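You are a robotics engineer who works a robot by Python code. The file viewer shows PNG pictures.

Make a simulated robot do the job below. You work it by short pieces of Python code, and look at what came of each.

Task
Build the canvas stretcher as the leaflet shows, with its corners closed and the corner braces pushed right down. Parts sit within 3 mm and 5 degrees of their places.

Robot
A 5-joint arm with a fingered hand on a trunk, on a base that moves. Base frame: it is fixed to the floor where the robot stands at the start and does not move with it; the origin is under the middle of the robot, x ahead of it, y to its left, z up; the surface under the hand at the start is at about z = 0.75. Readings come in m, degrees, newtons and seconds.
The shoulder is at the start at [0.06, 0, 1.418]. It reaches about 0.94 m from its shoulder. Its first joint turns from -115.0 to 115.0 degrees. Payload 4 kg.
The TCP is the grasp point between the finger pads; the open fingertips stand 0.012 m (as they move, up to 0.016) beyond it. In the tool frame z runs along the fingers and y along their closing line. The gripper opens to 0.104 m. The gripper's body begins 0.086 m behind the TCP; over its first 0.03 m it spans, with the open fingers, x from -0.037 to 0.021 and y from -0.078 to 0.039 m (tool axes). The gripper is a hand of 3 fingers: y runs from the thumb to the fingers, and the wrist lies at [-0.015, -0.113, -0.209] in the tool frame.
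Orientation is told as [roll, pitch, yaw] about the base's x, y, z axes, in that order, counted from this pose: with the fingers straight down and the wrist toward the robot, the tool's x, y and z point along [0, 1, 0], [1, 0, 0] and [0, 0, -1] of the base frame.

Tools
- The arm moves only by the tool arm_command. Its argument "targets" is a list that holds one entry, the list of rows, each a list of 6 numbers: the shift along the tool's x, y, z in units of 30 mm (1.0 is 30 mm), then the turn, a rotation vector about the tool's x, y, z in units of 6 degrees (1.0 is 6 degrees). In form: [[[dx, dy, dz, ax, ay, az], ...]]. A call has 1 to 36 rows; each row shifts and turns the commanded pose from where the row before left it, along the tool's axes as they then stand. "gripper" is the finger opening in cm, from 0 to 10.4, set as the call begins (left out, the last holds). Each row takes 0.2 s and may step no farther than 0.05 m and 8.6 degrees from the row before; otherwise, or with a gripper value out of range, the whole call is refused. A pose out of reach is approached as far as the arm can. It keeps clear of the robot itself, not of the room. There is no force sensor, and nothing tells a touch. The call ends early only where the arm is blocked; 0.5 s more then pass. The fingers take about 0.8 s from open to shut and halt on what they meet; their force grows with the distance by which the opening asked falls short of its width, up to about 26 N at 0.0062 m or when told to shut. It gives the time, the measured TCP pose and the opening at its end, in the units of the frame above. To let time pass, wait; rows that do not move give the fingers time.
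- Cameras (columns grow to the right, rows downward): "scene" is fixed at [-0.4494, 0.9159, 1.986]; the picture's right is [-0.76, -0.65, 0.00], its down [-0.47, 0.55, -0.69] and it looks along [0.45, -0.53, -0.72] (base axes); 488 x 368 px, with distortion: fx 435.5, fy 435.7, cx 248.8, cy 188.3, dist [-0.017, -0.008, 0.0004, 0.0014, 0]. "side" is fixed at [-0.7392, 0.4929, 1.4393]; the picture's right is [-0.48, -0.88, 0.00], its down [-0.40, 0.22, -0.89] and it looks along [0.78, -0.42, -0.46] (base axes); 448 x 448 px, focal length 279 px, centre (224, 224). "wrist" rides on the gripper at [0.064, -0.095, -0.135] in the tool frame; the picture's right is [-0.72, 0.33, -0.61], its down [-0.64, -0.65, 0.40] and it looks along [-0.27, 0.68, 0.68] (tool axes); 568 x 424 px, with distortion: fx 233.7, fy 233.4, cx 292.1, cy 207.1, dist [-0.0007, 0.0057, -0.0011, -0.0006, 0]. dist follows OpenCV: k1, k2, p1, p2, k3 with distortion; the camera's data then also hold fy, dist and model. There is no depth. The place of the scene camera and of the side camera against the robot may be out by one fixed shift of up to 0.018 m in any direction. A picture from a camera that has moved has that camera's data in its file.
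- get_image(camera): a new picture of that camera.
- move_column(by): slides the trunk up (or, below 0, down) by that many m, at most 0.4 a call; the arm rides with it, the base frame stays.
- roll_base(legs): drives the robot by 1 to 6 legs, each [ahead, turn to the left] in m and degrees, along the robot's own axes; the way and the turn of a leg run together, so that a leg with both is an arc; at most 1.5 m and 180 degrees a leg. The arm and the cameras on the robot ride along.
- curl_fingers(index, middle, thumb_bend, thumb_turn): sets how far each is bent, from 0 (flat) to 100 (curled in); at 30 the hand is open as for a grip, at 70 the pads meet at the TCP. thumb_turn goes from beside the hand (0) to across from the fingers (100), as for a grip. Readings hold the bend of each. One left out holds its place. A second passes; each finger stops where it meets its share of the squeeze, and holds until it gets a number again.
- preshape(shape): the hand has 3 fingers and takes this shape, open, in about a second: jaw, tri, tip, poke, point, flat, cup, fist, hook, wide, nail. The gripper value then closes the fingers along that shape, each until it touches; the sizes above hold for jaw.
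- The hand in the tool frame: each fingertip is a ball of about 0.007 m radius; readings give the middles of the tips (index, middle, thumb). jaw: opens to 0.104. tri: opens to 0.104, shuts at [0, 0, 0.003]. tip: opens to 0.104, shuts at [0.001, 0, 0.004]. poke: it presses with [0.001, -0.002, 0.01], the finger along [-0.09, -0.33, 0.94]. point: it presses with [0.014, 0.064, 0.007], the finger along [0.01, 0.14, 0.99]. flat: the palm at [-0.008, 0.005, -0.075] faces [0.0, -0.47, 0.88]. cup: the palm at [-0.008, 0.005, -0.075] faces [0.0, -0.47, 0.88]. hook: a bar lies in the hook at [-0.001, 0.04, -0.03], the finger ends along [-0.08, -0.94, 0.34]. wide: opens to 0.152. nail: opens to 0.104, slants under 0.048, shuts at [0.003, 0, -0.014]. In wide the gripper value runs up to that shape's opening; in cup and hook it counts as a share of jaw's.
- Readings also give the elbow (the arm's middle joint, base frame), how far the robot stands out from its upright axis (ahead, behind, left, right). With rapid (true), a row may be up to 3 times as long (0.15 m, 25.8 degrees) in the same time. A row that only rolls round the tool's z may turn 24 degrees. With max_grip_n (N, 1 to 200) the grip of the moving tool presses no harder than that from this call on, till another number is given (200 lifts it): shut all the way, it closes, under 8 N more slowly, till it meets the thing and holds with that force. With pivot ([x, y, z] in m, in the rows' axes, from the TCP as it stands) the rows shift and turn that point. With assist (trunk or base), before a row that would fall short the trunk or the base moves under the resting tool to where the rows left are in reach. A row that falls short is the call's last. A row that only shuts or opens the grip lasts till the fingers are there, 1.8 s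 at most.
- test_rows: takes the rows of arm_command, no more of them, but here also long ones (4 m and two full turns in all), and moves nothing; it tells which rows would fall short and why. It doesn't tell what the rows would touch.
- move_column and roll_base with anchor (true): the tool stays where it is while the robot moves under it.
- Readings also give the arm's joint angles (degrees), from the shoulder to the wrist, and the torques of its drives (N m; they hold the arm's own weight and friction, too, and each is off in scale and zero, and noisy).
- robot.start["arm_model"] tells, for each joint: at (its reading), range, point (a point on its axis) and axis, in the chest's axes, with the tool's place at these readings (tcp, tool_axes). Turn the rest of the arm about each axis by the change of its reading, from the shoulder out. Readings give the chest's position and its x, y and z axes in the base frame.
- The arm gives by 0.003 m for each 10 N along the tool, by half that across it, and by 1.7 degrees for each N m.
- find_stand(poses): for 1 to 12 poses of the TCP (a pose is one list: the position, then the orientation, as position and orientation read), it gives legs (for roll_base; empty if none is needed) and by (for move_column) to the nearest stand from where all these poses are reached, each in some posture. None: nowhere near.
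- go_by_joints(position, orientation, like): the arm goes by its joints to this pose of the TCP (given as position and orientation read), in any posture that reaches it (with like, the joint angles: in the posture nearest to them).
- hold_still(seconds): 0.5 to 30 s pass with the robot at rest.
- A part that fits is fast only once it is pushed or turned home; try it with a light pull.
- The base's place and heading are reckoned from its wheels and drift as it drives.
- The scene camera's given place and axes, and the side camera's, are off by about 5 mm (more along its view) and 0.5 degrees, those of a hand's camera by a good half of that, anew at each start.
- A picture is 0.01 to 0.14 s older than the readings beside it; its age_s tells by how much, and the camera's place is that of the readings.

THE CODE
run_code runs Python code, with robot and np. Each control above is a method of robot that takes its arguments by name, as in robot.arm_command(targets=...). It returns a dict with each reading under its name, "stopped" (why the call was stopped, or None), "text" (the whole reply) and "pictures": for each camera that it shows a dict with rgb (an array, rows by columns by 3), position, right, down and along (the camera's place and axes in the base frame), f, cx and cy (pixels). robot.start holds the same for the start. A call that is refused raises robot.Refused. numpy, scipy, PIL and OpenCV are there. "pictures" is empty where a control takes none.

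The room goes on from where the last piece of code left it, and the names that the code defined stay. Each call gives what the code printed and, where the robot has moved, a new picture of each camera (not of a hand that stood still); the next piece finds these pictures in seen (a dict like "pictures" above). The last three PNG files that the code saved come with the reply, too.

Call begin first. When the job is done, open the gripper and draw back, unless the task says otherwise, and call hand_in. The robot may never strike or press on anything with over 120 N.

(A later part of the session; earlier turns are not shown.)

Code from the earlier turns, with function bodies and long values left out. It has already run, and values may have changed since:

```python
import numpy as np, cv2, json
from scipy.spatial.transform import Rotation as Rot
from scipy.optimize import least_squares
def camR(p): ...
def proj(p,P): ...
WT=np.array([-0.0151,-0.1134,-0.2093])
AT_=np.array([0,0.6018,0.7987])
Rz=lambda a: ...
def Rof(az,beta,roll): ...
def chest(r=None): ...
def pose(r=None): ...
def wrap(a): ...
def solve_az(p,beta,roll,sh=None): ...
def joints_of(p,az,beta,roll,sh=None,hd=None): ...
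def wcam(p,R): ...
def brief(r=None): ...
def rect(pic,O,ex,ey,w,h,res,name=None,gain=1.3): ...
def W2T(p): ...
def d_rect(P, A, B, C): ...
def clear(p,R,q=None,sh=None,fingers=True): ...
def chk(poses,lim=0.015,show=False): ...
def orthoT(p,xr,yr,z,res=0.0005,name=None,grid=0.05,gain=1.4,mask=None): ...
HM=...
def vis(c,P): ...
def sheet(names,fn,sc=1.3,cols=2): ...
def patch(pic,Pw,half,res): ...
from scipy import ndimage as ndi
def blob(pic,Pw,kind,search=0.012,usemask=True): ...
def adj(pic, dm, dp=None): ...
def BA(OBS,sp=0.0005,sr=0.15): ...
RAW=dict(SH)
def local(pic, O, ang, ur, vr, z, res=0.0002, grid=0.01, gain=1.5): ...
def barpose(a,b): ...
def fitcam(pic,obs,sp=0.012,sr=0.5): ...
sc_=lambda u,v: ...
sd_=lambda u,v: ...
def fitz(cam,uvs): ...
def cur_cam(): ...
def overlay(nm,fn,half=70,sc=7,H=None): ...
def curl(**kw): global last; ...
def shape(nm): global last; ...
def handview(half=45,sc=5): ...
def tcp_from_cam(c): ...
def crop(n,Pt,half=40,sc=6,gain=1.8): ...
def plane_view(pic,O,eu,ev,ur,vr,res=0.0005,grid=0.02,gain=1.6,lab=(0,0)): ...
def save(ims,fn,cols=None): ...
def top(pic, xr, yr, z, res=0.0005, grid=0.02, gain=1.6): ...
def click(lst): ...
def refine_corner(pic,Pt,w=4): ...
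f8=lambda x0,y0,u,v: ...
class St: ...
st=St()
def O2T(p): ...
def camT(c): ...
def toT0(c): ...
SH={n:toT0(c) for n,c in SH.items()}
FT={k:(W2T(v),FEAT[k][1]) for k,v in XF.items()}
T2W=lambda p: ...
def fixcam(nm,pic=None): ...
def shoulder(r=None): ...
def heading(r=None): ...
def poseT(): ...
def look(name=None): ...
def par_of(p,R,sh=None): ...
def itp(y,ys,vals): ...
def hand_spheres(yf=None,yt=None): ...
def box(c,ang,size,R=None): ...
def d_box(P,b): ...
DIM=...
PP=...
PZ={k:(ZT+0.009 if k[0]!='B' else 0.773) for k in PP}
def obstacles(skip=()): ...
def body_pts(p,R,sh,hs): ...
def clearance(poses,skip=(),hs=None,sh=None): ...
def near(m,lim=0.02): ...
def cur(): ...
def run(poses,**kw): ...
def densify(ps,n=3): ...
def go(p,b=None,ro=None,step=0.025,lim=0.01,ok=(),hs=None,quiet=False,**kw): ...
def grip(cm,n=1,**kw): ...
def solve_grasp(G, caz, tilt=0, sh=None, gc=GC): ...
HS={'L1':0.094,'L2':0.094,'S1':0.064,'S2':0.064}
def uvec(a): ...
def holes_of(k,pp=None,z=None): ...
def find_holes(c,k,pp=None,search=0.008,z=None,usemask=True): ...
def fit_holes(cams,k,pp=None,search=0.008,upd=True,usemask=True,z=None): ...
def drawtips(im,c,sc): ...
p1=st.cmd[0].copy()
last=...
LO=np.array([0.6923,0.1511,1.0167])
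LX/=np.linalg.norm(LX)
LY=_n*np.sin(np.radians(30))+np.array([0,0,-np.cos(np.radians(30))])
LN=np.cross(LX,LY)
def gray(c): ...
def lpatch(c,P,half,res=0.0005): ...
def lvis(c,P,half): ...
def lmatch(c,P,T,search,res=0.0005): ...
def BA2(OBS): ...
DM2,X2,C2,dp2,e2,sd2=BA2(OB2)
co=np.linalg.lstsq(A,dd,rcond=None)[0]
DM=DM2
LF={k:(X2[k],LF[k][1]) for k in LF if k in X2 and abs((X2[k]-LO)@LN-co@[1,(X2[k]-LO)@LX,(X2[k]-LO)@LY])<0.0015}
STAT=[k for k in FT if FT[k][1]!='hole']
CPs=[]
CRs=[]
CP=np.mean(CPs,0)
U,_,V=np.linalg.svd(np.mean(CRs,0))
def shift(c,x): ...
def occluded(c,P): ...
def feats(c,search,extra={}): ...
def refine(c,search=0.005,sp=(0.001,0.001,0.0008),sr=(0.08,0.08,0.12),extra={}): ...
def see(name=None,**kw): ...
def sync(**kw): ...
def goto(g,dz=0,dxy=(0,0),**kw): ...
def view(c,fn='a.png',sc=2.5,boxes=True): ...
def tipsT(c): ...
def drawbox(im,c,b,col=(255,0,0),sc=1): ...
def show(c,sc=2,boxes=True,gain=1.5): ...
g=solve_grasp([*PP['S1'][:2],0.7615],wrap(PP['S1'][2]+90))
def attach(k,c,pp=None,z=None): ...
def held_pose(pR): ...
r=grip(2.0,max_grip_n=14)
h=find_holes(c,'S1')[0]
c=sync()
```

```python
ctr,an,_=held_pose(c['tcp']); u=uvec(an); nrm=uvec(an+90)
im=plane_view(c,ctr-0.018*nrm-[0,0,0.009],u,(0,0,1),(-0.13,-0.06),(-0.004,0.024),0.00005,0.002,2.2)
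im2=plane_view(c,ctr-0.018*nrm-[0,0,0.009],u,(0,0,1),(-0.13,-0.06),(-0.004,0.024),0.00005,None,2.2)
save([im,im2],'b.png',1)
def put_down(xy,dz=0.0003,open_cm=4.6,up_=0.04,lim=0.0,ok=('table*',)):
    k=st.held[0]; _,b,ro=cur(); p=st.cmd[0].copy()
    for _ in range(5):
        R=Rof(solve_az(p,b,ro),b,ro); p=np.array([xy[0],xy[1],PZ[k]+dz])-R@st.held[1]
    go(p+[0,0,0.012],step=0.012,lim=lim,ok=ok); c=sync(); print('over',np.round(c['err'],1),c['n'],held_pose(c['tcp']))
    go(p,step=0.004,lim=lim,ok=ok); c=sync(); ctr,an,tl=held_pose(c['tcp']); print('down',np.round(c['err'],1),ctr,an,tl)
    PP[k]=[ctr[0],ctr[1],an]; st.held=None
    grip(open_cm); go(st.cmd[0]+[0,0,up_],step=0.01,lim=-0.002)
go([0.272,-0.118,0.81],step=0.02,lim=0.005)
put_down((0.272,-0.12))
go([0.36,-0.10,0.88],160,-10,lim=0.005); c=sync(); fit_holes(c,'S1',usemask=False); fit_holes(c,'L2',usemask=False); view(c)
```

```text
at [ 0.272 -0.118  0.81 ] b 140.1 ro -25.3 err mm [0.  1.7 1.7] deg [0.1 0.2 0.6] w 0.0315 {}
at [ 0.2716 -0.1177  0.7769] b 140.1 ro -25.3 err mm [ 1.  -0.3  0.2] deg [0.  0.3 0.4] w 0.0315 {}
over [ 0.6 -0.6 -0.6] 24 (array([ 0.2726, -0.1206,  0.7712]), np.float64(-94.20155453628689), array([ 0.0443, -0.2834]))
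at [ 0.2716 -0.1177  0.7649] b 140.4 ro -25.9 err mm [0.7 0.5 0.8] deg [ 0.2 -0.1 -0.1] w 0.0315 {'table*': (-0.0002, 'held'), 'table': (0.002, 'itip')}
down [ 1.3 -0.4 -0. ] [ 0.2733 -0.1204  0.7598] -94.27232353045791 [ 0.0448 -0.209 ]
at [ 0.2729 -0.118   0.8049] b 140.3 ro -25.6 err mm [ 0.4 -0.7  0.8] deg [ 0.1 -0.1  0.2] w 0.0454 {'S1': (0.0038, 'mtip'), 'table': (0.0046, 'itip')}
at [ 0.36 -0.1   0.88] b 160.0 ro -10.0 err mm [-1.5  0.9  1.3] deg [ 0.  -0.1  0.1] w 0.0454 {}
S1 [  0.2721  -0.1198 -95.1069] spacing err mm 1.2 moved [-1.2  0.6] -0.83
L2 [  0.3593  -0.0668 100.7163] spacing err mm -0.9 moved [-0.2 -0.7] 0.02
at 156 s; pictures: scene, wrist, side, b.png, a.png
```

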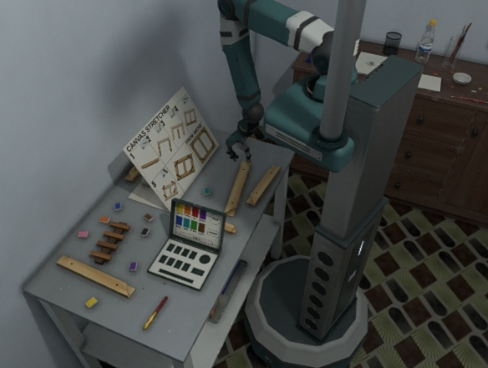

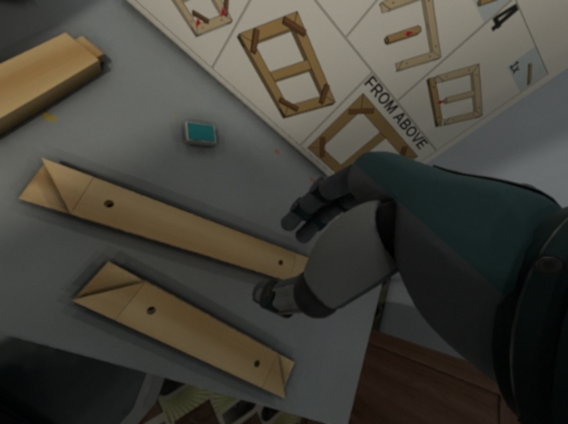

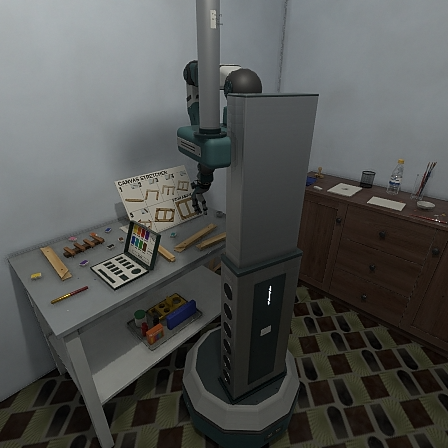

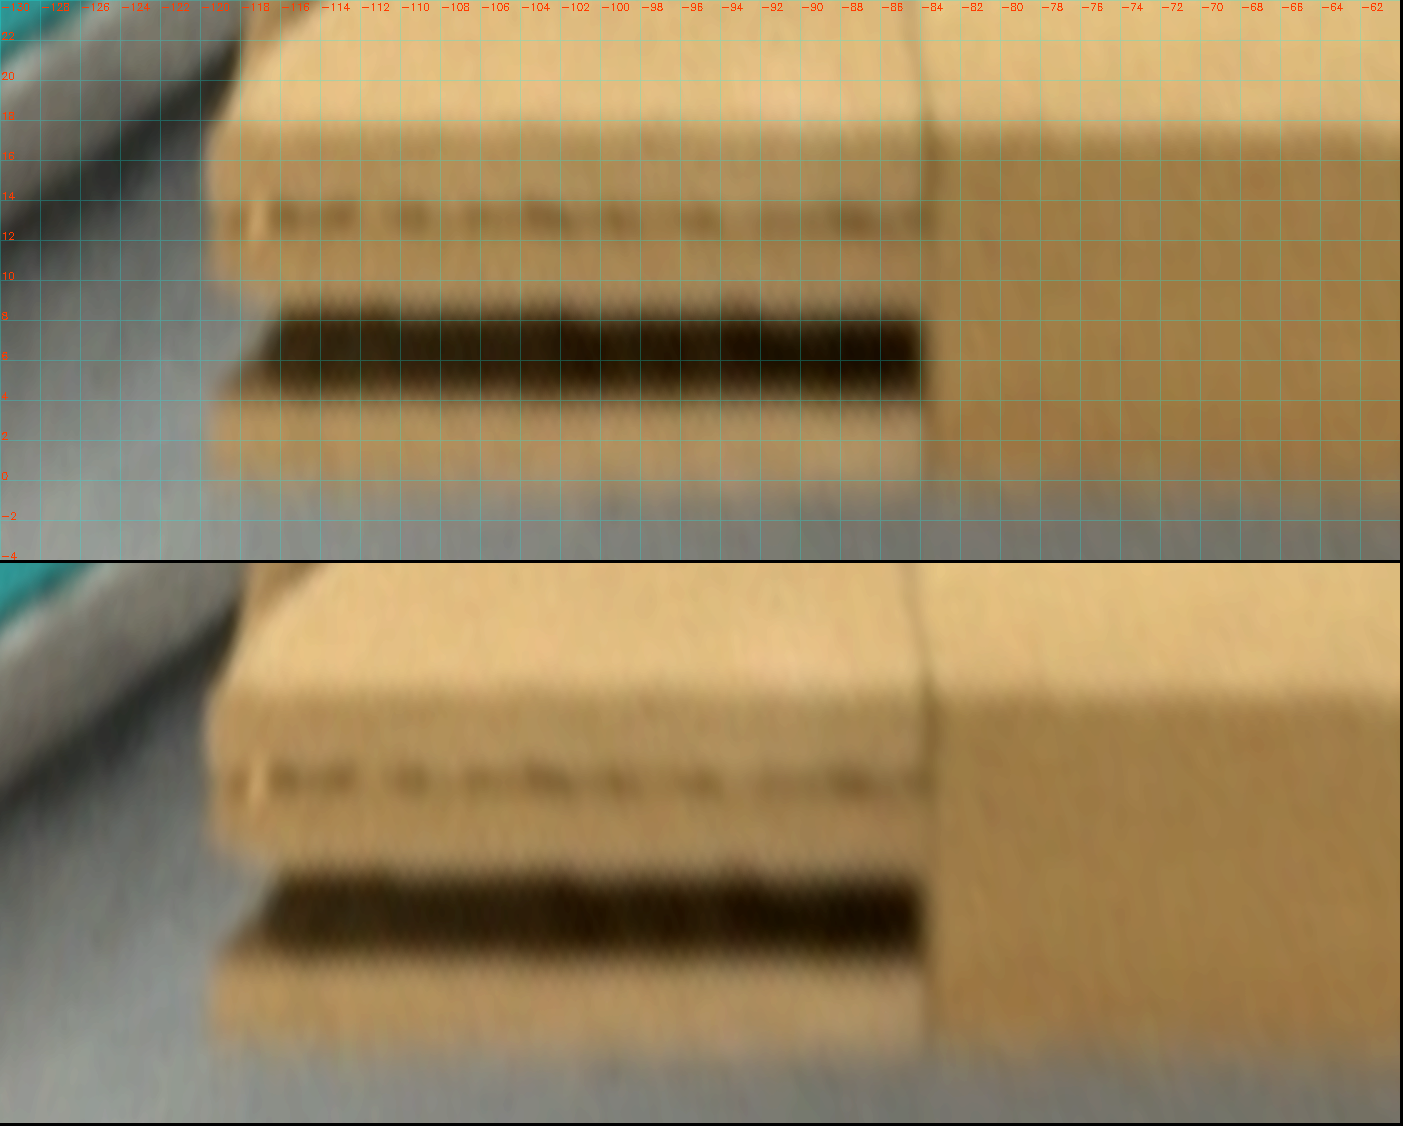

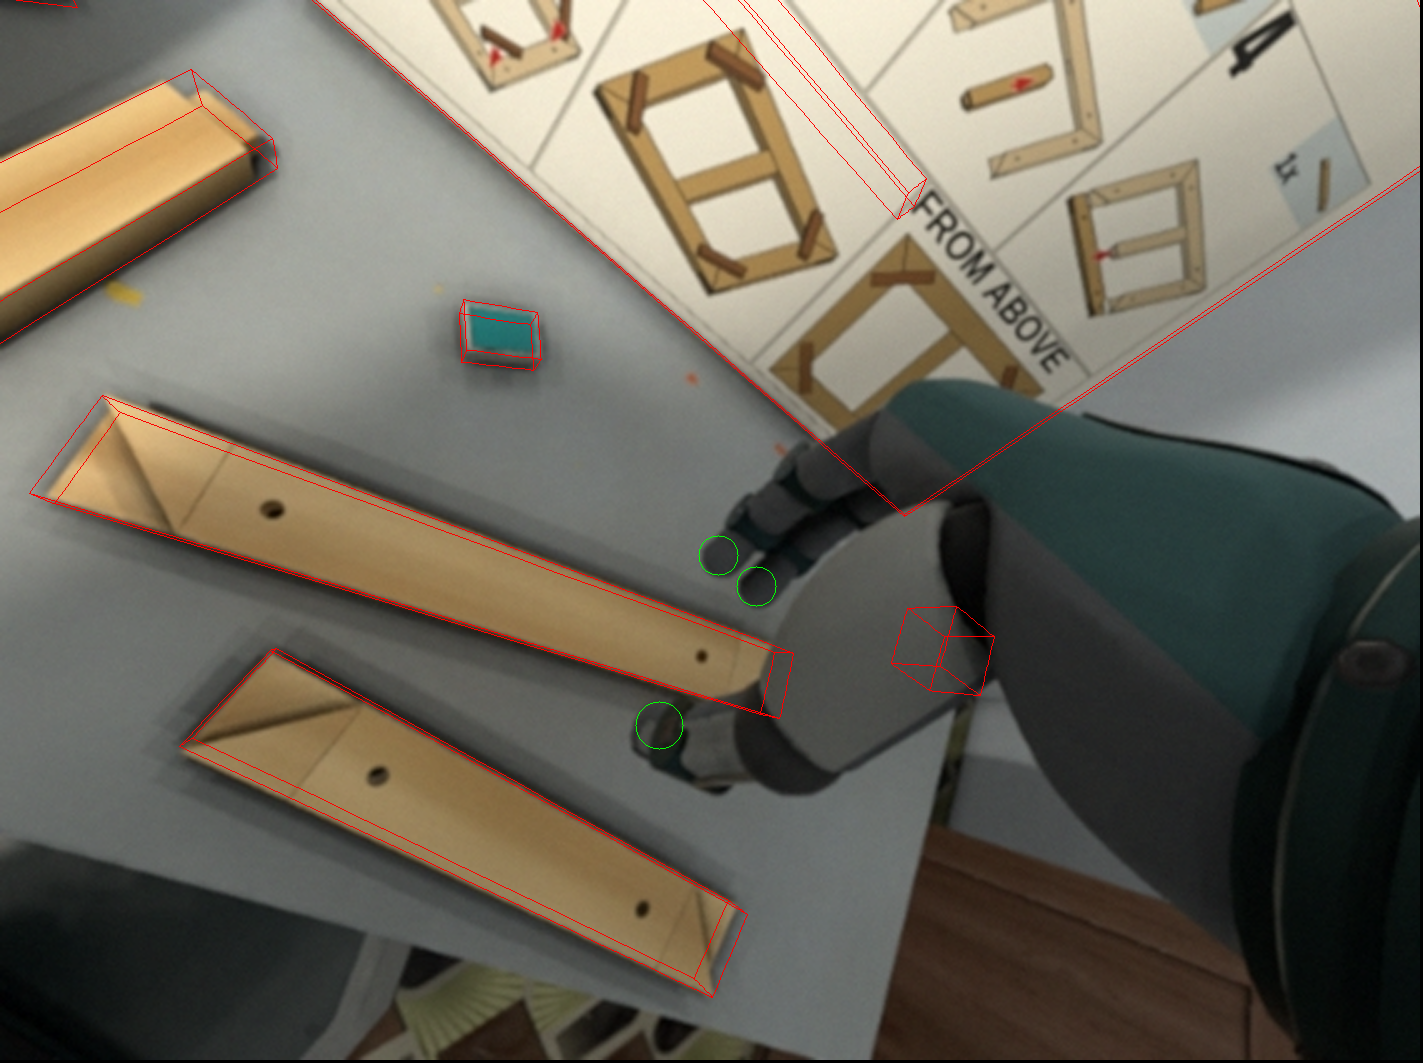

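```python
def hole_fit(c,P,search=0.008,usemask=True):
    try: b=blob(c,P,'hole',search,usemask)
    except Exception: b=None
    if b is None: return None
    C=b[1].copy(); th=np.linspace(0,2*np.pi,36,endpoint=False); rs=np.arange(0.0012,0.0066,0.0001)
    for it in range(3):
        Pq=C+np.stack([np.cos(th)[:,None]*rs,np.sin(th)[:,None]*rs,np.zeros((36,len(rs)))],-1).reshape(-1,3)
        uv=proj(c,Pq).astype(np.float32).reshape(36,len(rs),2); I=cv2.remap(gray(c),uv[...,0].copy(),uv[...,1].copy(),cv2.INTER_CUBIC)
        I=ndi.gaussian_filter(I,(0.7,1),mode=('wrap','nearest')); rr=[];ok=[]
        for i in range(36):
            o=I[i,-10:].mean(); n=I[i,2:9].mean(); m=(o+n)/2; j=np.where(I[i]<m)[0]
            if len(j)==0 or j[-1]>=len(rs)-1 or o-n<5: rr.append(0); ok.append(False); continue
            j=j[-1]; rr.append(rs[j]+0.0001*(m-I[i,j])/(I[i,j+1]-I[i,j])); ok.append(True)
        rr=np.array(rr); ok=np.array(ok)
        if ok.sum()<20: return b[1]
        A=np.c_[np.cos(th),np.sin(th),np.ones(36),np.cos(2*th),np.sin(2*th)][ok]; x=np.linalg.lstsq(A,rr[ok],rcond=None)[0]; C[:2]+=x[:2]
    hole_fit.r=x[2]; return C
def find_holes(c,k,pp=None,search=0.008,z=None,usemask=True):
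    return [hole_fit(c,h,search,usemask) for h in holes_of(k,pp,z)]
ZB=0.7687
fit_holes(c,'S1',usemask=False); print(hole_fit.r); fit_holes(c,'L2',usemask=False); print(hole_fit.r)
def pick(k,caz,off=0.0,gz=0.7615,open_cm=5.0,force=14,lift=0.045,lim=0.0005,tilt=0,hover=0.03):
    G=np.array([PP[k][0],PP[k][1],gz])+off*uvec(PP[k][2]); g=solve_grasp(G,caz,tilt); print('psi %.1f lean %.1f'%(g['psi'],g['lean']),g['q'])
    if abs(st.open*100-open_cm)>0.3: grip(open_cm)
    goto(g,hover,lim=0.003); c=sync(); 
    if k in HS:
        hs=find_holes(c,k); ex=holes_of(k); d=[np.round((h-e)[:2]*1000,1) for h,e in zip(hs,ex) if h is not None]; print('holes off',d,c['n'])
        if not d or np.abs(d).max()>2.5: view(c); raise RuntimeError('part not where expected')
    goto(g,0,step=0.008,lim=lim); c=sync(); print('down',np.round(c['err'],1),c['n'])
    if np.abs(c['err']).max()>1.3: goto(g,0,step=0.008,lim=-0.002,quiet=True)
    r=grip(max(DIM[k][1]*100-1.6,0),max_grip_n=force); c=sync(); SH['h0']=c; print('w',r['gripper_width'],np.round(tipsT(c),4).tolist())
    if k in HS:
        for h,e in zip(find_holes(c,k),holes_of(k)):
            if h is not None: print('shift',np.round((h-e)*1000,1)); PP[k][0]+=(h-e)[0]; PP[k][1]+=(h-e)[1]; break
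    attach(k,c); go(st.cmd[0]+[0,0,lift],step=0.008,lim=-0.003); c=sync(); SH['h1']=c; print('w',last['gripper_width'],held_pose(c['tcp']))
    save([show(SH['h0'],1.3,False),show(c,1.3,True)],'a.png',2); return g
g=pick('L2',PP['L2'][2]-90)
```

```text
S1 [  0.2715  -0.1202 -94.6807] spacing err mm 0.1 moved [-0.5 -0.4] 0.43
0.0031828470993012174
L2 [  0.3596  -0.0661 100.477 ] spacing err mm 0.0 moved [0.2 0.7] -0.24
0.003349380907142209
psi 19.1 lean -15.1 [ -9.1041 104.0041   0.     104.3396   0.     -67.8884 -24.1592]
at [ 0.3592 -0.0643  0.7947] b 140.5 ro -24.2 err mm [-1.3 -0.8 -1. ] deg [-0.2  0.3  0. ] w 0.0486 {}
holes off [array([ 0.1, -0.2])] 24
at [ 0.3592 -0.0643  0.7647] b 140.5 ro -24.2 err mm [ 1.7  0.8 -0.9] deg [ 0.1 -0.1 -0.1] w 0.0486 {'table': (0.002, 'itip'), 'L2': (0.006, 'itip')}
down [ 1.   0.4 -0.4] 23
w 0.0316 [[0.3806, -0.0552, 0.7581], [0.3845, -0.0716, 0.7651], [0.3388, -0.0682, 0.763]]
shift [ 2.6 -2.8 -0. ]
at [ 0.3608 -0.0639  0.8095] b 140.2 ro -24.0 err mm [ 0.  -0.1  1.3] deg [ 0.1  0.1 -0.1] w 0.0317 {'table*': (0.0025, 'held'), 'table': (0.0044, 'itip')}
w 0.0317 (array([ 0.362 , -0.0683,  0.8058]), np.float64(100.4542331438705), array([-0.001 , -0.0201]))
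at 163 s; pictures: scene, wrist, side, a.png
```

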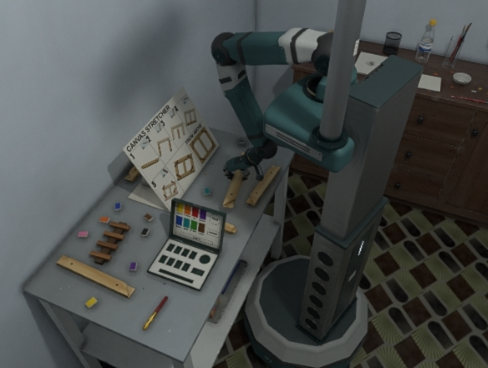

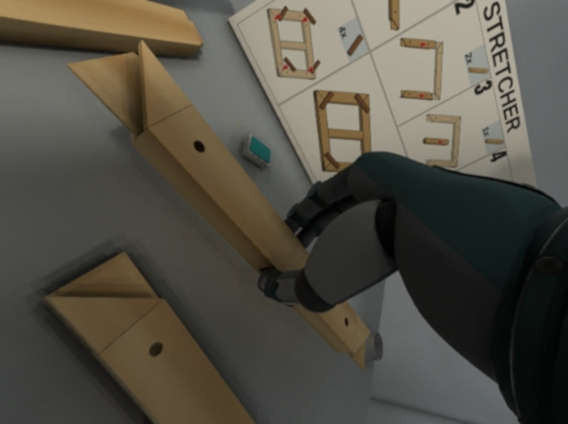

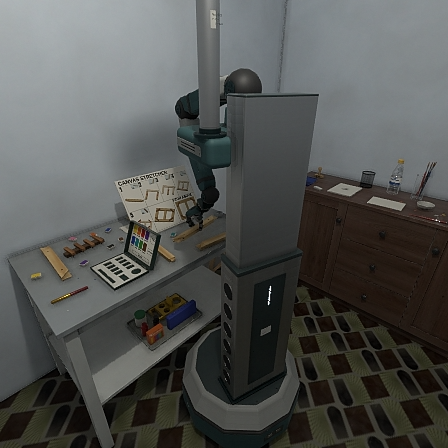

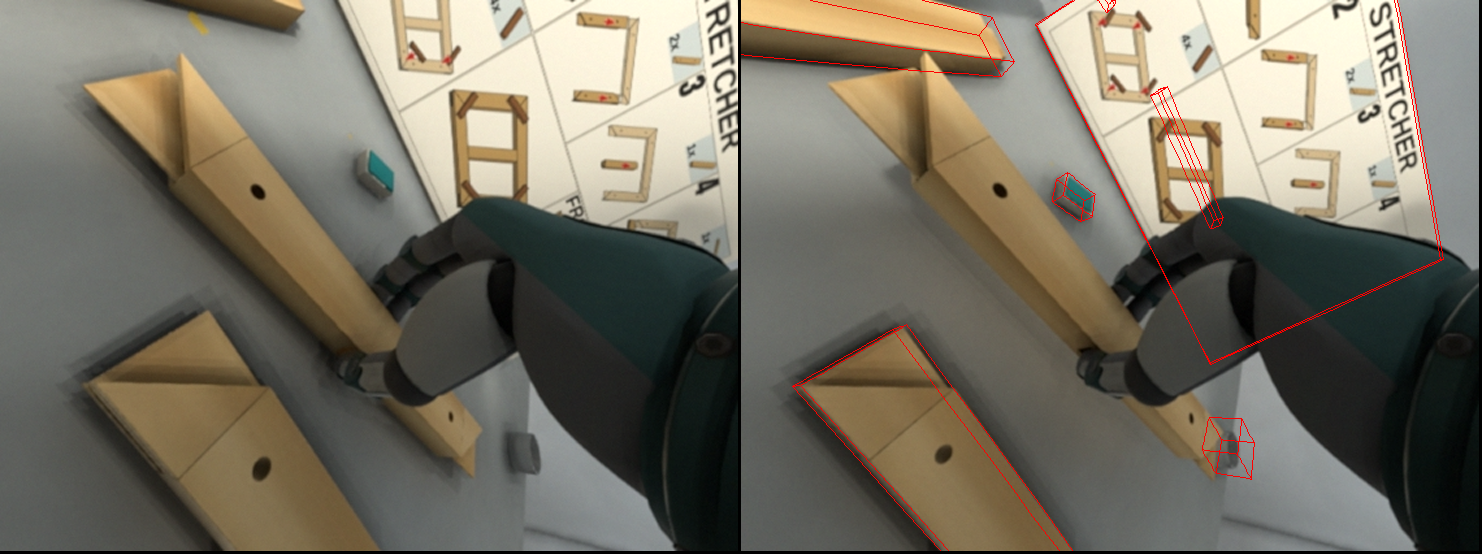

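```python
PALM=np.array([(350,163),(365,150),(435,161),(535,185),(568,203),(568,424),(520,424),(493,378),(428,337),(394,272),(380,200)],np.int32)
def handmask(c):
    if 'hm' in c: return c['hm']
    m=np.zeros((424,568),np.uint8); ft=np.array(c['rd']['fingertips']); c0=wcam(np.zeros(3),np.eye(3))
    nm,C,rr=hand_spheres(max((ft[0,1]+ft[1,1])/2,0.007),max(-ft[2,1],0.007)); C=C.copy()
    for n_,t in zip(('itip','mtip','ttip'),ft): C[nm.index(n_)]=t
    for chain in(('itip','idip','ipip','imcp'),('mtip','mdip','mpip','mmcp'),('ttip','tip_j','tmcp','tbase')):
        for a,b in zip(chain[:-1],chain[1:]):
            i,j=nm.index(a),nm.index(b)
            for t in np.linspace(0,1,8):
                P=C[i]+(C[j]-C[i])*t; r=rr[i]+(rr[j]-rr[i])*t; uv=proj(c0,[P])[0]; d=(P-c0['position'])@c0['along']
                cv2.circle(m,(int(uv[0]),int(uv[1])),int(r/d*233+2.5),1,-1)
    cv2.fillPoly(m,[PALM],1); m[0]=m[-1]=1; m[:,0]=m[:,-1]=1
    c['hm']=ndi.distance_transform_edt(m==0); return c['hm']
def vis(c,P):
    uv=proj(c,P); h,w=c['rgb'].shape[:2]; out=np.minimum(np.minimum(uv[:,0],w-1-uv[:,0]),np.minimum(uv[:,1],h-1-uv[:,1]))
    if w==568:
        D=handmask(c) if 'tcp' in c else None
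        for i,(u,v) in enumerate(uv):
            if out[i]>0: out[i]=min(out[i],D[int(v),int(u)]-1 if D is not None else -cv2.pointPolygonTest(HM,(float(u),float(v)),True))
    return out
def model_edges(k,camL,bottom):
    l,w,h=DIM[k]; w/=2; h/=2; l/=2; E=[]
    if k in HS:
        E=[((-l+0.004,-w,h),(l-0.004,-w,h)),((-l+0.04,w,h),(l-0.04,w,h)),((-l+0.004,-w+0.004,h),(-l+0.032,w-0.004,h)),((l-0.004,-w+0.004,h),(l-0.032,w-0.004,h))]; lb=l-0.04
    else:
        if k=='CB': l=0.084
        E=[((-l+0.002,-w,h),(l-0.002,-w,h)),((-l+0.002,w,h),(l-0.002,w,h)),((l,-w+0.002,h),(l,w-0.002,h)),((-l,-w+0.002,h),(-l,w-0.002,h))]; lb=l-0.002
    if bottom:
        for sg in(-1,1):
            if sg*camL[1]>w+0.03: E.append(((-lb,sg*w,-h),(lb,sg*w,-h)))
    P=[];Tn=[]
    for a,b in E:
        a=np.array(a);b=np.array(b); n=max(int(np.linalg.norm(b-a)/0.004),6)
        for t in np.linspace(0,1,n): P.append(a+(b-a)*t); Tn.append((b-a)/np.linalg.norm(b-a))
    return np.array(P),np.array(Tn)
def edge_obs(c,ctr,M,k,rng,bottom):
    Pm,Tm=model_edges(k,M.T@(c['position']-ctr),bottom); P=ctr+Pm@M.T; uv=proj(c,P); t=proj(c,P+0.001*Tm@M.T)-uv; t/=np.linalg.norm(t,axis=1)[:,None]+1e-9; n=np.c_[-t[:,1],t[:,0]]
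    ok=vis(c,P)>rng*0.6+2; ss=np.arange(-rng-2,rng+2.01,0.25); img=c['rgb'].astype(np.float32); out=[]
    for i in np.where(ok)[0]:
        G=uv[i]+ss[:,None,None]*n[i]+np.array([-1.5,0,1.5])[None,:,None]*t[i]; G=G.astype(np.float32)
        I=cv2.remap(img,G[...,0].copy(),G[...,1].copy(),cv2.INTER_CUBIC).mean(1); d=ndi.gaussian_filter1d(I,2.5,axis=0,order=1)*4
        g_=np.linalg.norm(d,axis=1); g2=g_*np.exp(-0.5*(ss/(rng*0.8))**2); j=g2.argmax()
        while 0<j<len(ss)-1 and max(g_[j-1],g_[j+1])>g_[j]: j+=1 if g_[j+1]>g_[j-1] else -1
        if not(0<j<len(ss)-1) or g_[j]<2.5 or abs(ss[j])>rng: continue
        s_=ss[j]+0.25*0.5*(g_[j-1]-g_[j+1])/(g_[j-1]-2*g_[j]+g_[j+1]); out.append((Pm[i],n[i],uv[i]+s_*n[i]))
    return out
def fit_part(cams,k,ctr,M,dof6=False,rngs=(7,4,2.5),bottom=None,holes=True,prior=(0.005,3)):
    if isinstance(cams,dict): cams=[cams]
    bottom=dof6 if bottom is None else bottom; ctr0=np.array(ctr,float); M0=M.copy(); x=np.zeros(6)
    def mk(x): return ctr0+x[:3],M0@Rot.from_rotvec(x[3:]).as_matrix()
    sp=np.array([prior[0],prior[0],prior[0] if dof6 else 1e-5]); sr=np.radians([prior[1] if dof6 else 0.002]*2+[prior[1]])
    for rng in rngs:
        ctr,M=mk(x); O=[]
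        for c in cams:
            e=edge_obs(c,ctr,M,k,rng,bottom); H=[]
            if holes and k in HS:
                for sg in(-1,1):
                    hm=np.array([sg*HS[k],0,0.009]); h=hole_fit(c,ctr+M@hm,0.006)
                    if h is not None: H.append((hm,proj(c,[h])[0]))
            O.append((c,[np.array([o[i] for o in e]) for i in range(3)] if e else None,H))
        def f(x,raw=False):
            ctr,M=mk(x); r=[]
            for c,e,H in O:
                if e: r.append(((proj(c,ctr+e[0]@M.T)-e[2])*e[1]).sum(1)/0.5)
                for hm,uv in H: r.append((proj(c,[ctr+M@hm])[0]-uv)/0.15)
            return np.concatenate(r+([] if raw else [x[:3]/sp,x[3:]/sr]))
        sol=least_squares(f,x,loss='soft_l1',f_scale=1.0,x_scale=0.001); x=sol.x
    ctr,M=mk(x); r=f(x,True); sd=np.sqrt(np.diag(np.linalg.inv(sol.jac.T@sol.jac)))
    return dict(ctr=ctr,M=M,ang=np.degrees(np.arctan2(M[1,0],M[0,0])),tilt=np.degrees(np.arcsin(M[2,:2])),n=len(r),nh=sum(len(o[2]) for o in O),med=float(np.median(np.abs(r)))*0.5,sd=np.r_[sd[:3]*1000,np.degrees(sd[3:])],O=O,k=k)
def drawfit(im,c,F,sc,col=(0,255,0)):
    Pm,_=model_edges(F['k'],F['M'].T@(c['position']-F['ctr']),True)
    for u,v in (proj(c,F['ctr']+Pm@F['M'].T)+0.5)*sc: cv2.circle(im,(int(u),int(v)),1,col,-1)
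def pf(F): print(F['k'],np.round(F['ctr'],4),'ang %.2f'%F['ang'],'tilt',np.round(F['tilt'],2),'n',F['n'],F['nh'],'med %.2f'%F['med'],'sd',np.round(F['sd'],2))
def fit_held(c,**kw):
    k,hp,hR=st.held; p,R=c['tcp']; F=fit_part(c,k,p+R@hp,R@hR,True,**kw); pf(F); st.held=(k,R.T@(F['ctr']-p),R.T@F['M']); return F
def fit_lying(cams,k,upd=True,**kw):
    F=fit_part(cams,k,[PP[k][0],PP[k][1],PZ[k]],Rz(PP[k][2]),False,**kw); pf(F)
    if upd: PP[k]=[float(F['ctr'][0]),float(F['ctr'][1]),float(F['ang'])]
    return F
for k in PZ:
    if k[0]!='B': PZ[k]=ZB-0.009
ZT=ZB-0.018
c=SH['h1']; F=fit_held(c,rngs=(10,6,3,2.5)); F2=fit_lying(c,'S1',False); print(PP['S1']); F3=fit_lying([SH['s2'],SH['s11'],SH['s12']],'CB')
im=show(c,2.5,False); drawfit(im,c,F,2.5); drawfit(im,c,F2,2.5); drawfit(im,c,F3,2.5)
cv2.drawContours(im,[(q*2.5).astype(np.int32) for q in cv2.findContours((handmask(c)==0).astype(np.uint8),cv2.RETR_LIST,cv2.CHAIN_APPROX_SIMPLE)[0]],-1,(255,0,255),1); save([im],'a.png')
```

```text
L2 [ 0.3598 -0.0656  0.807 ] ang 99.60 tilt [-0.31  3.66] n 144 2 med 0.14 sd [0.13 0.07 0.15 0.19 0.08 0.07]
S1 [ 0.2716 -0.1203  0.7597] ang -94.72 tilt [ 0. -0.] n 57 1 med 0.16 sd [0.07 0.09 0.01 0.   0.   0.06]
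[0.27154054029626984, -0.12017587846163974, -94.68074089967489]
CB [0.3723 0.1328 0.7597] ang -4.41 tilt [0. 0.] n 282 0 med 0.15 sd [0.19 0.05 0.01 0.   0.   0.05]
at 163 s; pictures: a.png
```

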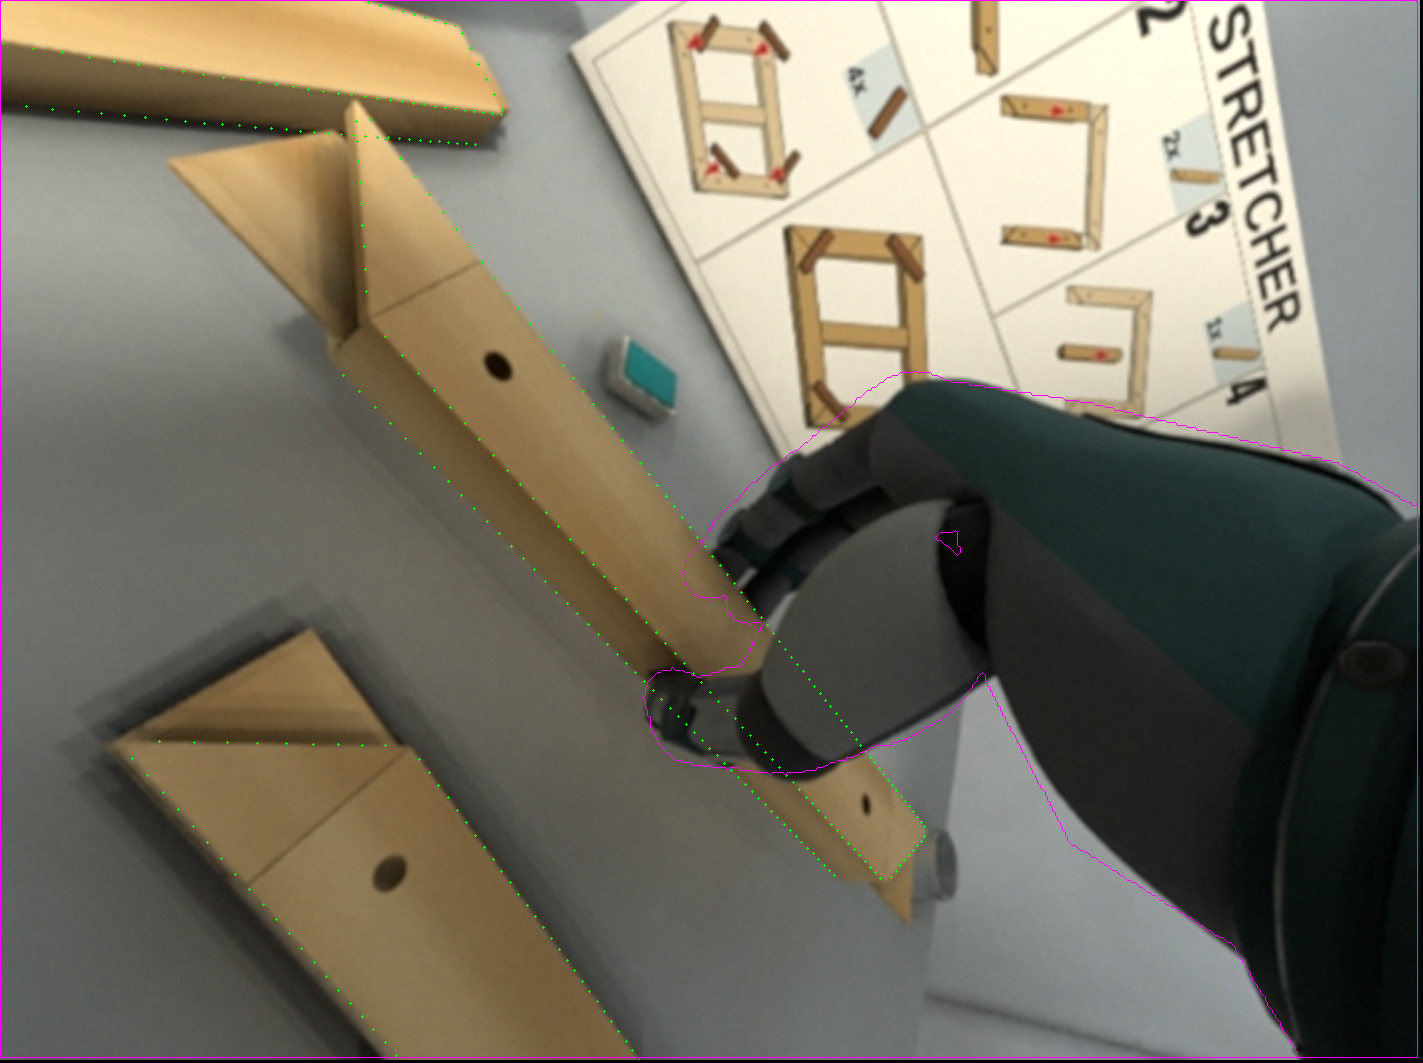

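```python
def tool_for(pp,z=None,k=None):
    k,hp,hR=st.held; R=Rz(pp[2])@hR.T; p=np.array([pp[0],pp[1],PZ[k] if z is None else z])-R@hp
    a=R@AT_; return p,R,p+R@WT,np.degrees(np.arctan2(a[1],a[0])),np.degrees(np.arccos(a[2]))
def place_solve(pp,z=None,w=(1,0.5,3),sh=None):
    k,hp,hR=st.held; sh=shoulder() if sh is None else sh; ctr=np.array([pp[0],pp[1],PZ[k] if z is None else z]); _,b,ro=cur()
    def build(x):
        p=ctr.copy()
        for _ in range(8): az=solve_az(p,x[0],x[1],sh); R=Rof(az,x[0],x[1]); p=ctr-R@hp
        return p,R,az
    err=lambda x:np.degrees(Rot.from_matrix(Rz(pp[2]).T@build(x)[1]@hR).as_rotvec())
    sol=least_squares(lambda x:err(x)*np.array([w[1],w[0],w[2]]),[b,ro]); p,R,az=build(sol.x)
    return dict(p=p,R=R,b=sol.x[0],ro=sol.x[1],az=az,err=err(sol.x),q=joints_of(p,az,sol.x[0],sol.x[1],sh))
def baseT():
    c,A=chest(); return O2T(c)[:2],heading()
def roll(legs):
    global last
    last=robot.roll_base(legs=[[float(a),float(b)] for a,b in legs]); st.chs=[]
    if last['stopped']: print('BASE STOPPED',last['stopped'])
    st.cmd=look()['tcp']; print('base',np.round(baseT()[0],3),'%.1f'%baseT()[1]); return last
def legs_to(xy,hd,rev=False,start=None):
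    b,h=start or baseT(); d=np.array(xy)-b; L=np.linalg.norm(d); a=np.degrees(np.arctan2(d[1],d[0]))+(180 if rev else 0); out=[]
    if L>0.003:
        if abs(wrap(a-h))>0.3: out.append((0,wrap(a-h)))
        out.append((-L if rev else L,0)); h=a
    if hd is not None and abs(wrap(hd-h))>0.3: out.append((0,wrap(hd-h)))
    return out
def column(by):
    global last
    last=robot.move_column(by=float(by)); st.cmd=look()['tcp']; print('chest z',last['chest position'][2],last['stopped'])
def reloc(search=0.02,verbose=True):
    for sr_ in(search,0.005):
        c0=look(); c=refine(c0,sr_,(0.03,0.03,0.001),(0.1,0.1,3))
        if c['n']<4: print('reloc failed',c['n']); return c
        x=c['dx']; a=np.degrees(x[5]); tcp=c0['tcp'][0]; d=np.r_[x[:2],0]
        st.t=tcp+Rz(a)@(st.t-tcp)+d; st.th+=a
        if verbose: print('reloc',np.round(x[:3]*1000,1),np.round(np.degrees(x[3:]),2),c['n'],round(c['rms'],2))
    st.cmd=c['tcp']; return c
tgt=[0.506,-0.058,89.6]
p,R,W,az,be=tool_for(tgt); print(W,az,be,near(clearance([(p,R)]),0.012))
for X in(0.10,0.13,0.16): print(X,W[1]+(X-W[0])*np.tan(np.radians(az)))
go([0.40,-0.07,0.97],step=0.02)
shY=W[1]+(0.14-W[0])*np.tan(np.radians(az)); lg=legs_to((0.08,shY),0); print(lg)
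roll(lg); c=reloc(); view(c); print(shoulder())
```

```text
[ 0.3794 -0.0181  0.9616] -16.879175970357913 136.81742302258894 {'table*': (0.0002, 'held'), 'leaf': (0.0009, 'idip'), 'table': (0.0016, 'ttip'), 'plate': (0.0046, 'itip'), 'teal*': (0.0102, 'held')}
0.1 0.06670968062455748
0.13 0.05760689232753723
0.16 0.04850410403051698
at [ 0.4  -0.07  0.97] b 140.2 ro -23.9 err mm [-1.2 -0.1  0.6] deg [-0.1  0.2 -0. ] w 0.0312 {}
[(0, np.float64(52.06188132766448)), (np.float64(0.09599881452934815), 0), (0, np.float64(-34.36188132766446))]
base [0.08  0.056] 0.1
reloc [ 0.9 -3.8 -1.2] [ 0.03 -0.01 -0.14] 23 0.11
reloc [ 0.  -0.  -1.2] [0.03 0.   0.  ] 23 0.12
[0.1412 0.0535 1.4185]
at 170 s; pictures: scene, wrist, side, a.png
```

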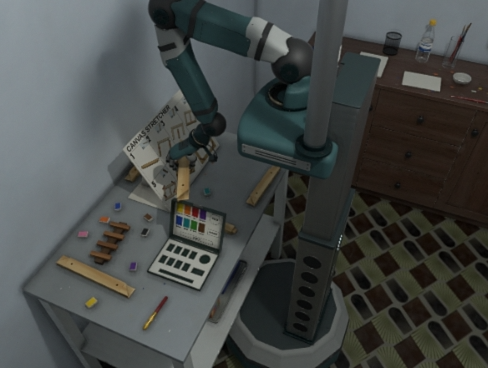

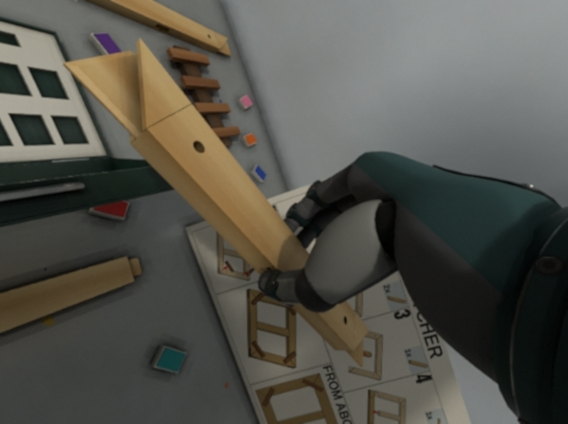

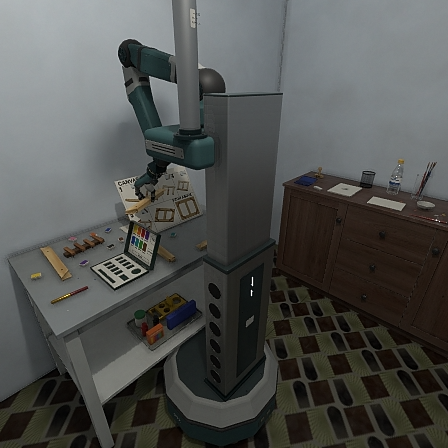

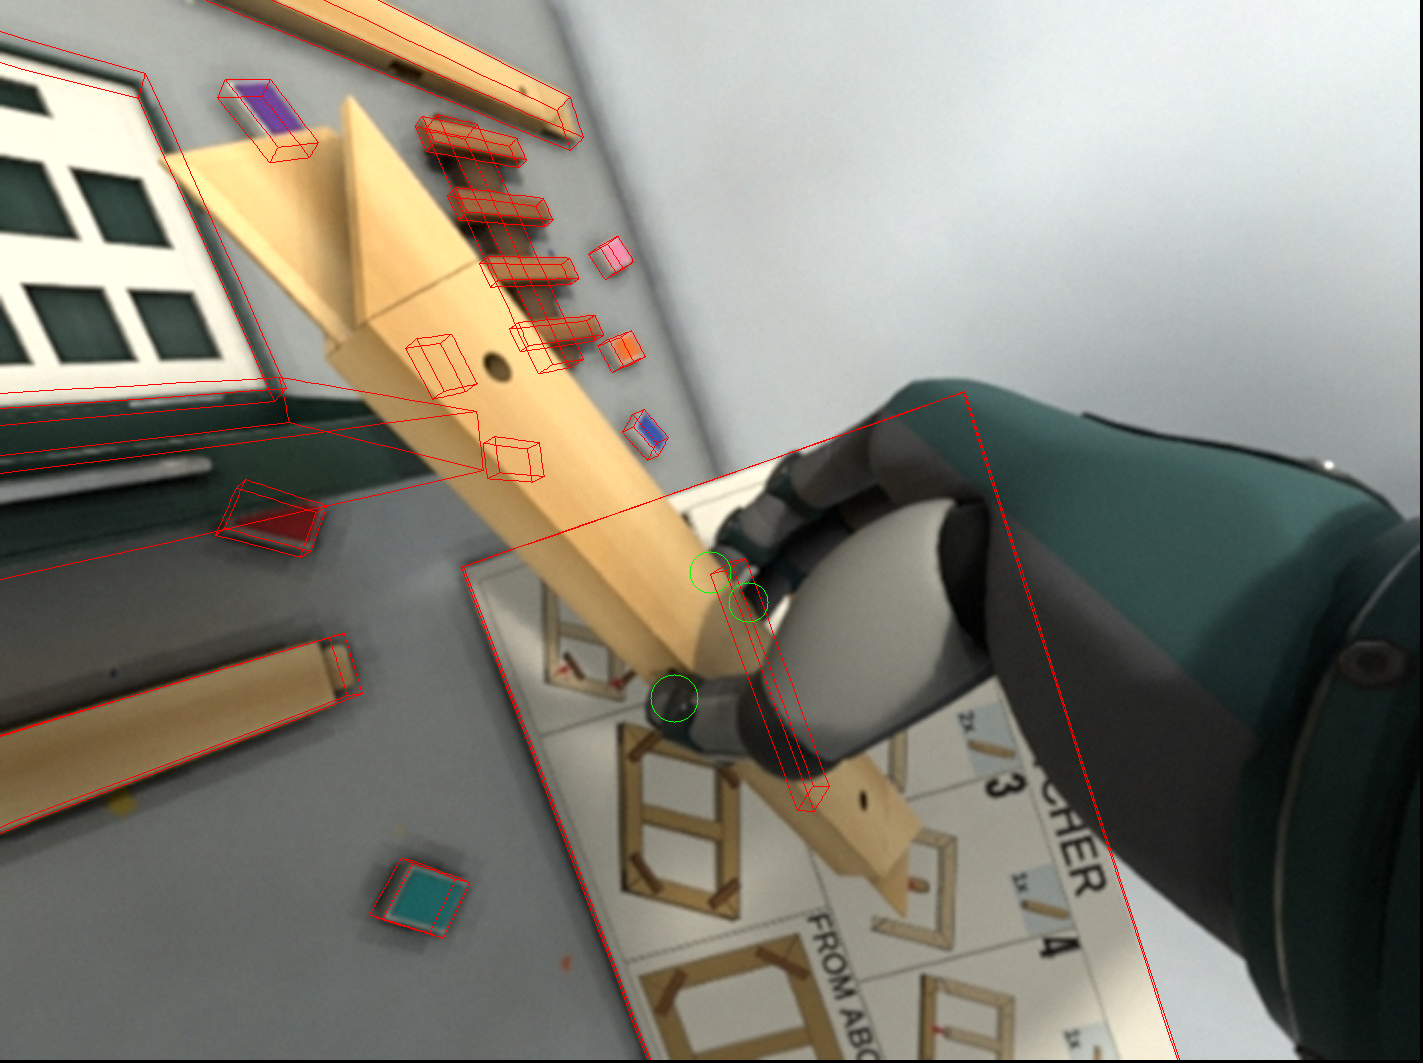

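```python
F=fit_held(c)
def lower(pp,dz=0.0003,hover=0.025,lim=0.001,ok=('table*','table'),w=(1,0.5,3),refit=True):
    k=st.held[0]; g=place_solve(pp,PZ[k]+dz,w); print('orient err',np.round(g['err'],2),g['q'])
    goto(g,hover,step=0.015,lim=lim,ok=ok); c=sync()
    if refit: fit_held(c)
    g=place_solve(pp,PZ[k]+dz,w)
    goto(g,0.006,step=0.006,lim=lim,ok=ok); c=sync(); print('over',np.round(c['err'],1),c['n'],held_pose(c['tcp']))
    goto(g,0,step=0.003,lim=lim,ok=ok); c=sync()
    if refit: fit_held(c)
    ctr,an,tl=held_pose(c['tcp']); print('down',np.round(c['err'],1),ctr,an,tl); return c
def release(c,open_cm,up_=(0,0,0.04),lim=-0.002):
    k=st.held[0]; ctr,an,tl=held_pose(c['tcp']); PP[k]=[ctr[0],ctr[1],an]; st.held=None
    grip(open_cm); go(st.cmd[0]+up_,step=0.008,lim=lim); c=sync(); return c
tgt=[0.502,-0.058,89.6]; g=place_solve(tgt); goto(g,0.08,(-0.02,0),lim=0.01); c=sync()
c=lower(tgt); view(c)
```

```text
L2 [0.4826 0.1057 0.9677] ang 117.73 tilt [0.56 3.3 ] n 142 2 med 0.11 sd [0.12 0.08 0.15 0.19 0.07 0.07]
at [ 0.4828 -0.056   0.8438] b 136.1 ro -21.0 err mm [-0.5 -0.7  0.2] deg [ 0.   0.2 -0.1] w 0.0305 {}
orient err [-1.31 -1.14  0.11] [ 16.9859 102.8268   0.      96.2614   0.     -63.0662 -20.8483]
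at [ 0.5028 -0.056   0.7891] b 136.0 ro -20.8 err mm [ 0.9 -2.2  0.6] deg [-0.   0.1 -0. ] w 0.0306 {}
L2 [ 0.5036 -0.0578  0.7846] ang 88.57 tilt [ 1.26 -0.93] n 144 2 med 0.10 sd [0.14 0.07 0.14 0.18 0.07 0.07]
at [ 0.5027 -0.0559  0.7701] b 136.2 ro -22.0 err mm [-0.1 -2.8 -0.4] deg [-0.  -0.1 -0.3] w 0.0306 {'table*': (0.0048, 'held'), 'teal*': (0.0071, 'held')}
over [ 0.3 -0.5 -0.3] 13 (array([ 0.5023, -0.0585,  0.7657]), np.float64(89.4373169981927), array([ 0.4402, -0.6858]))
at [ 0.5027 -0.0559  0.7641] b 136.2 ro -22.0 err mm [-1.2 -0.8 -0.6] deg [ 0.1 -0.1 -0.3] w 0.0305 {'table*': (-0.0012, 'held'), 'table': (0.002, 'ttip'), 'leaf': (0.0052, 'idip'), 'teal*': (0.0071, 'held')}
L2 [ 0.5011 -0.0576  0.7606] ang 90.42 tilt [ 0.41 -0.54] n 141 2 med 0.14 sd [0.16 0.07 0.15 0.19 0.07 0.07]
down [-0.8  0.7  0.3] [ 0.5011 -0.0576  0.7606] 90.42372119607943 [ 0.4064 -0.5424]
at 177 s; pictures: scene, wrist, side, a.png
```

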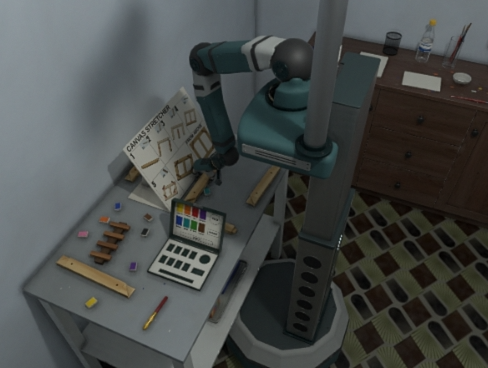

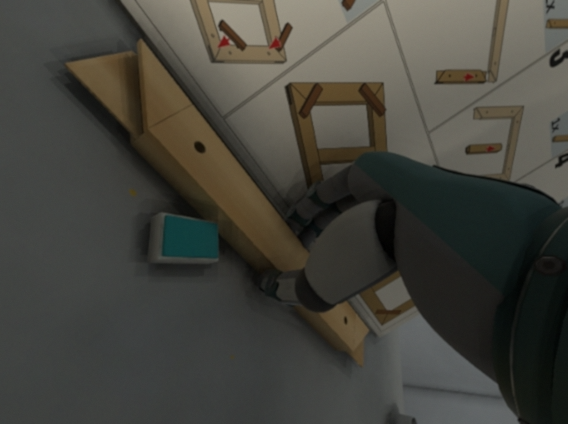

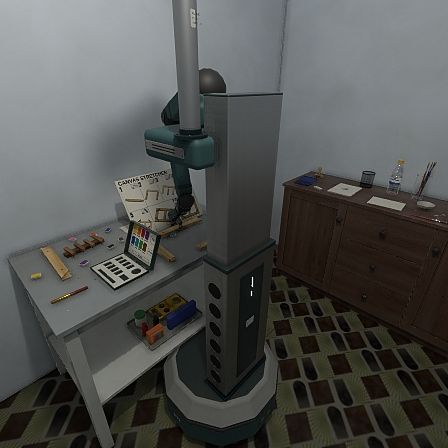

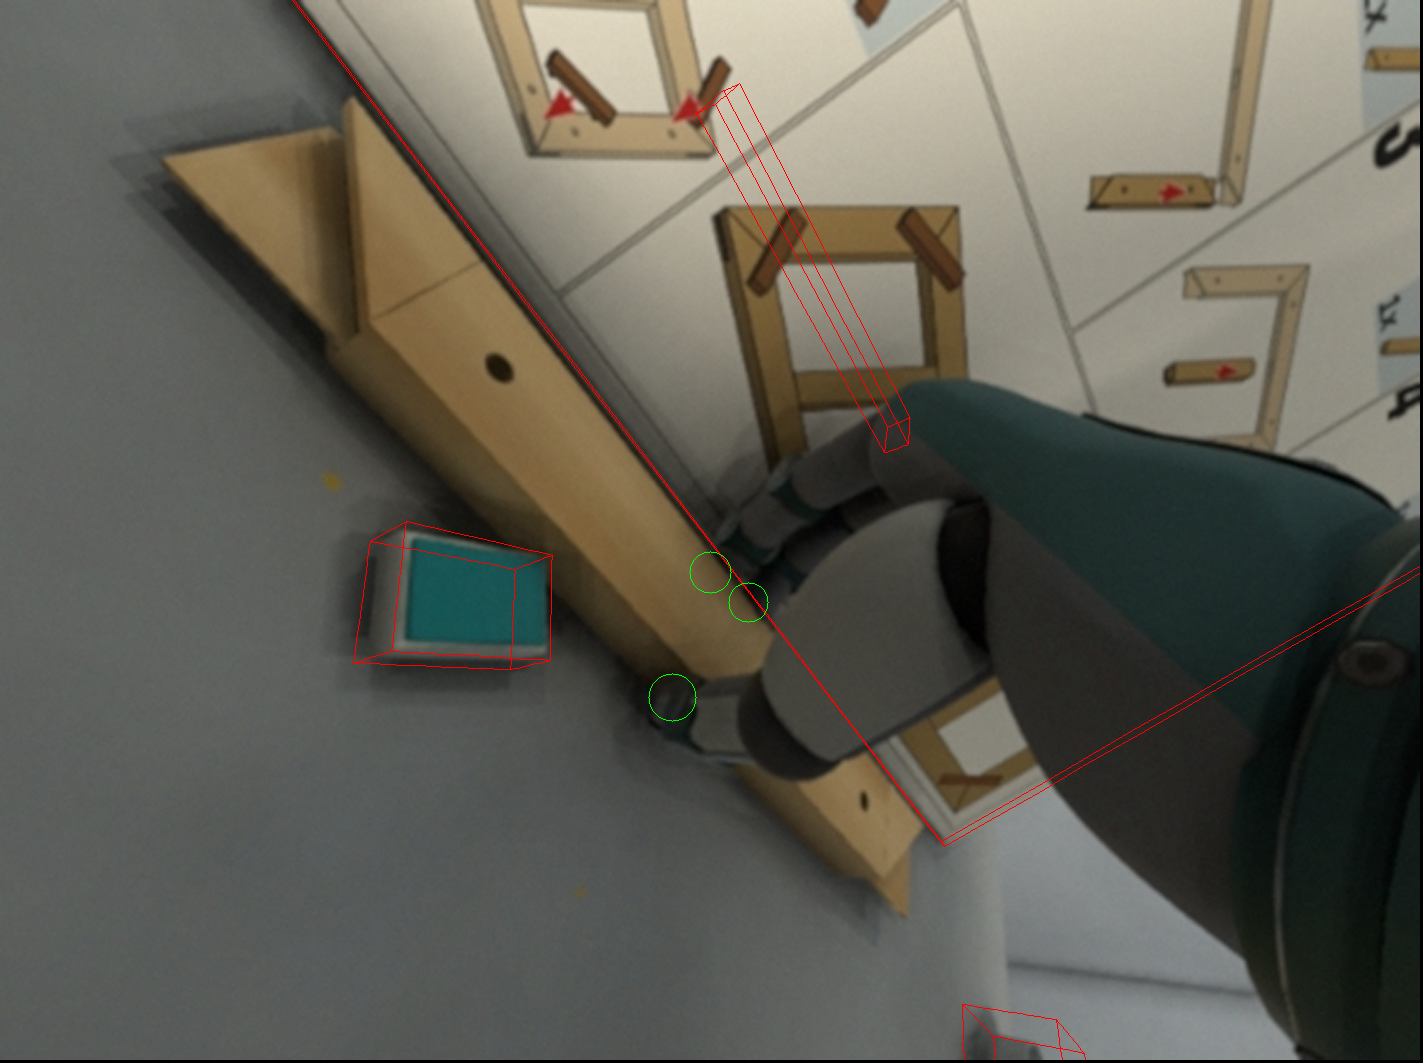

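```python
c=release(c,4.15,(0,0,0.035))
go([0.45,-0.07,0.88],150,-10,lim=0.004); c=sync(); F=fit_lying(c,'L2'); view(c)
```

```text
at [ 0.5019 -0.0552  0.7995] b 136.2 ro -21.7 err mm [-0.2 -0.2 -0.3] deg [-0.1 -0.1 -0. ] w 0.0414 {'L2': (0.0012, 'ttip'), 'leaf': (0.0037, 'idip'), 'table': (0.0042, 'ttip'), 'plate': (0.007, 'itip')}
at [ 0.45 -0.07  0.88] b 150.0 ro -10.0 err mm [-0.7 -3.1 -1.5] deg [-0.4 -0.1  0. ] w 0.0413 {}
L2 [ 0.5006 -0.0576  0.7597] ang 90.88 tilt [ 0. -0.] n 118 2 med 0.13 sd [0.06 0.13 0.01 0.   0.   0.05]
at 181 s; pictures: scene, wrist, side, a.png
```

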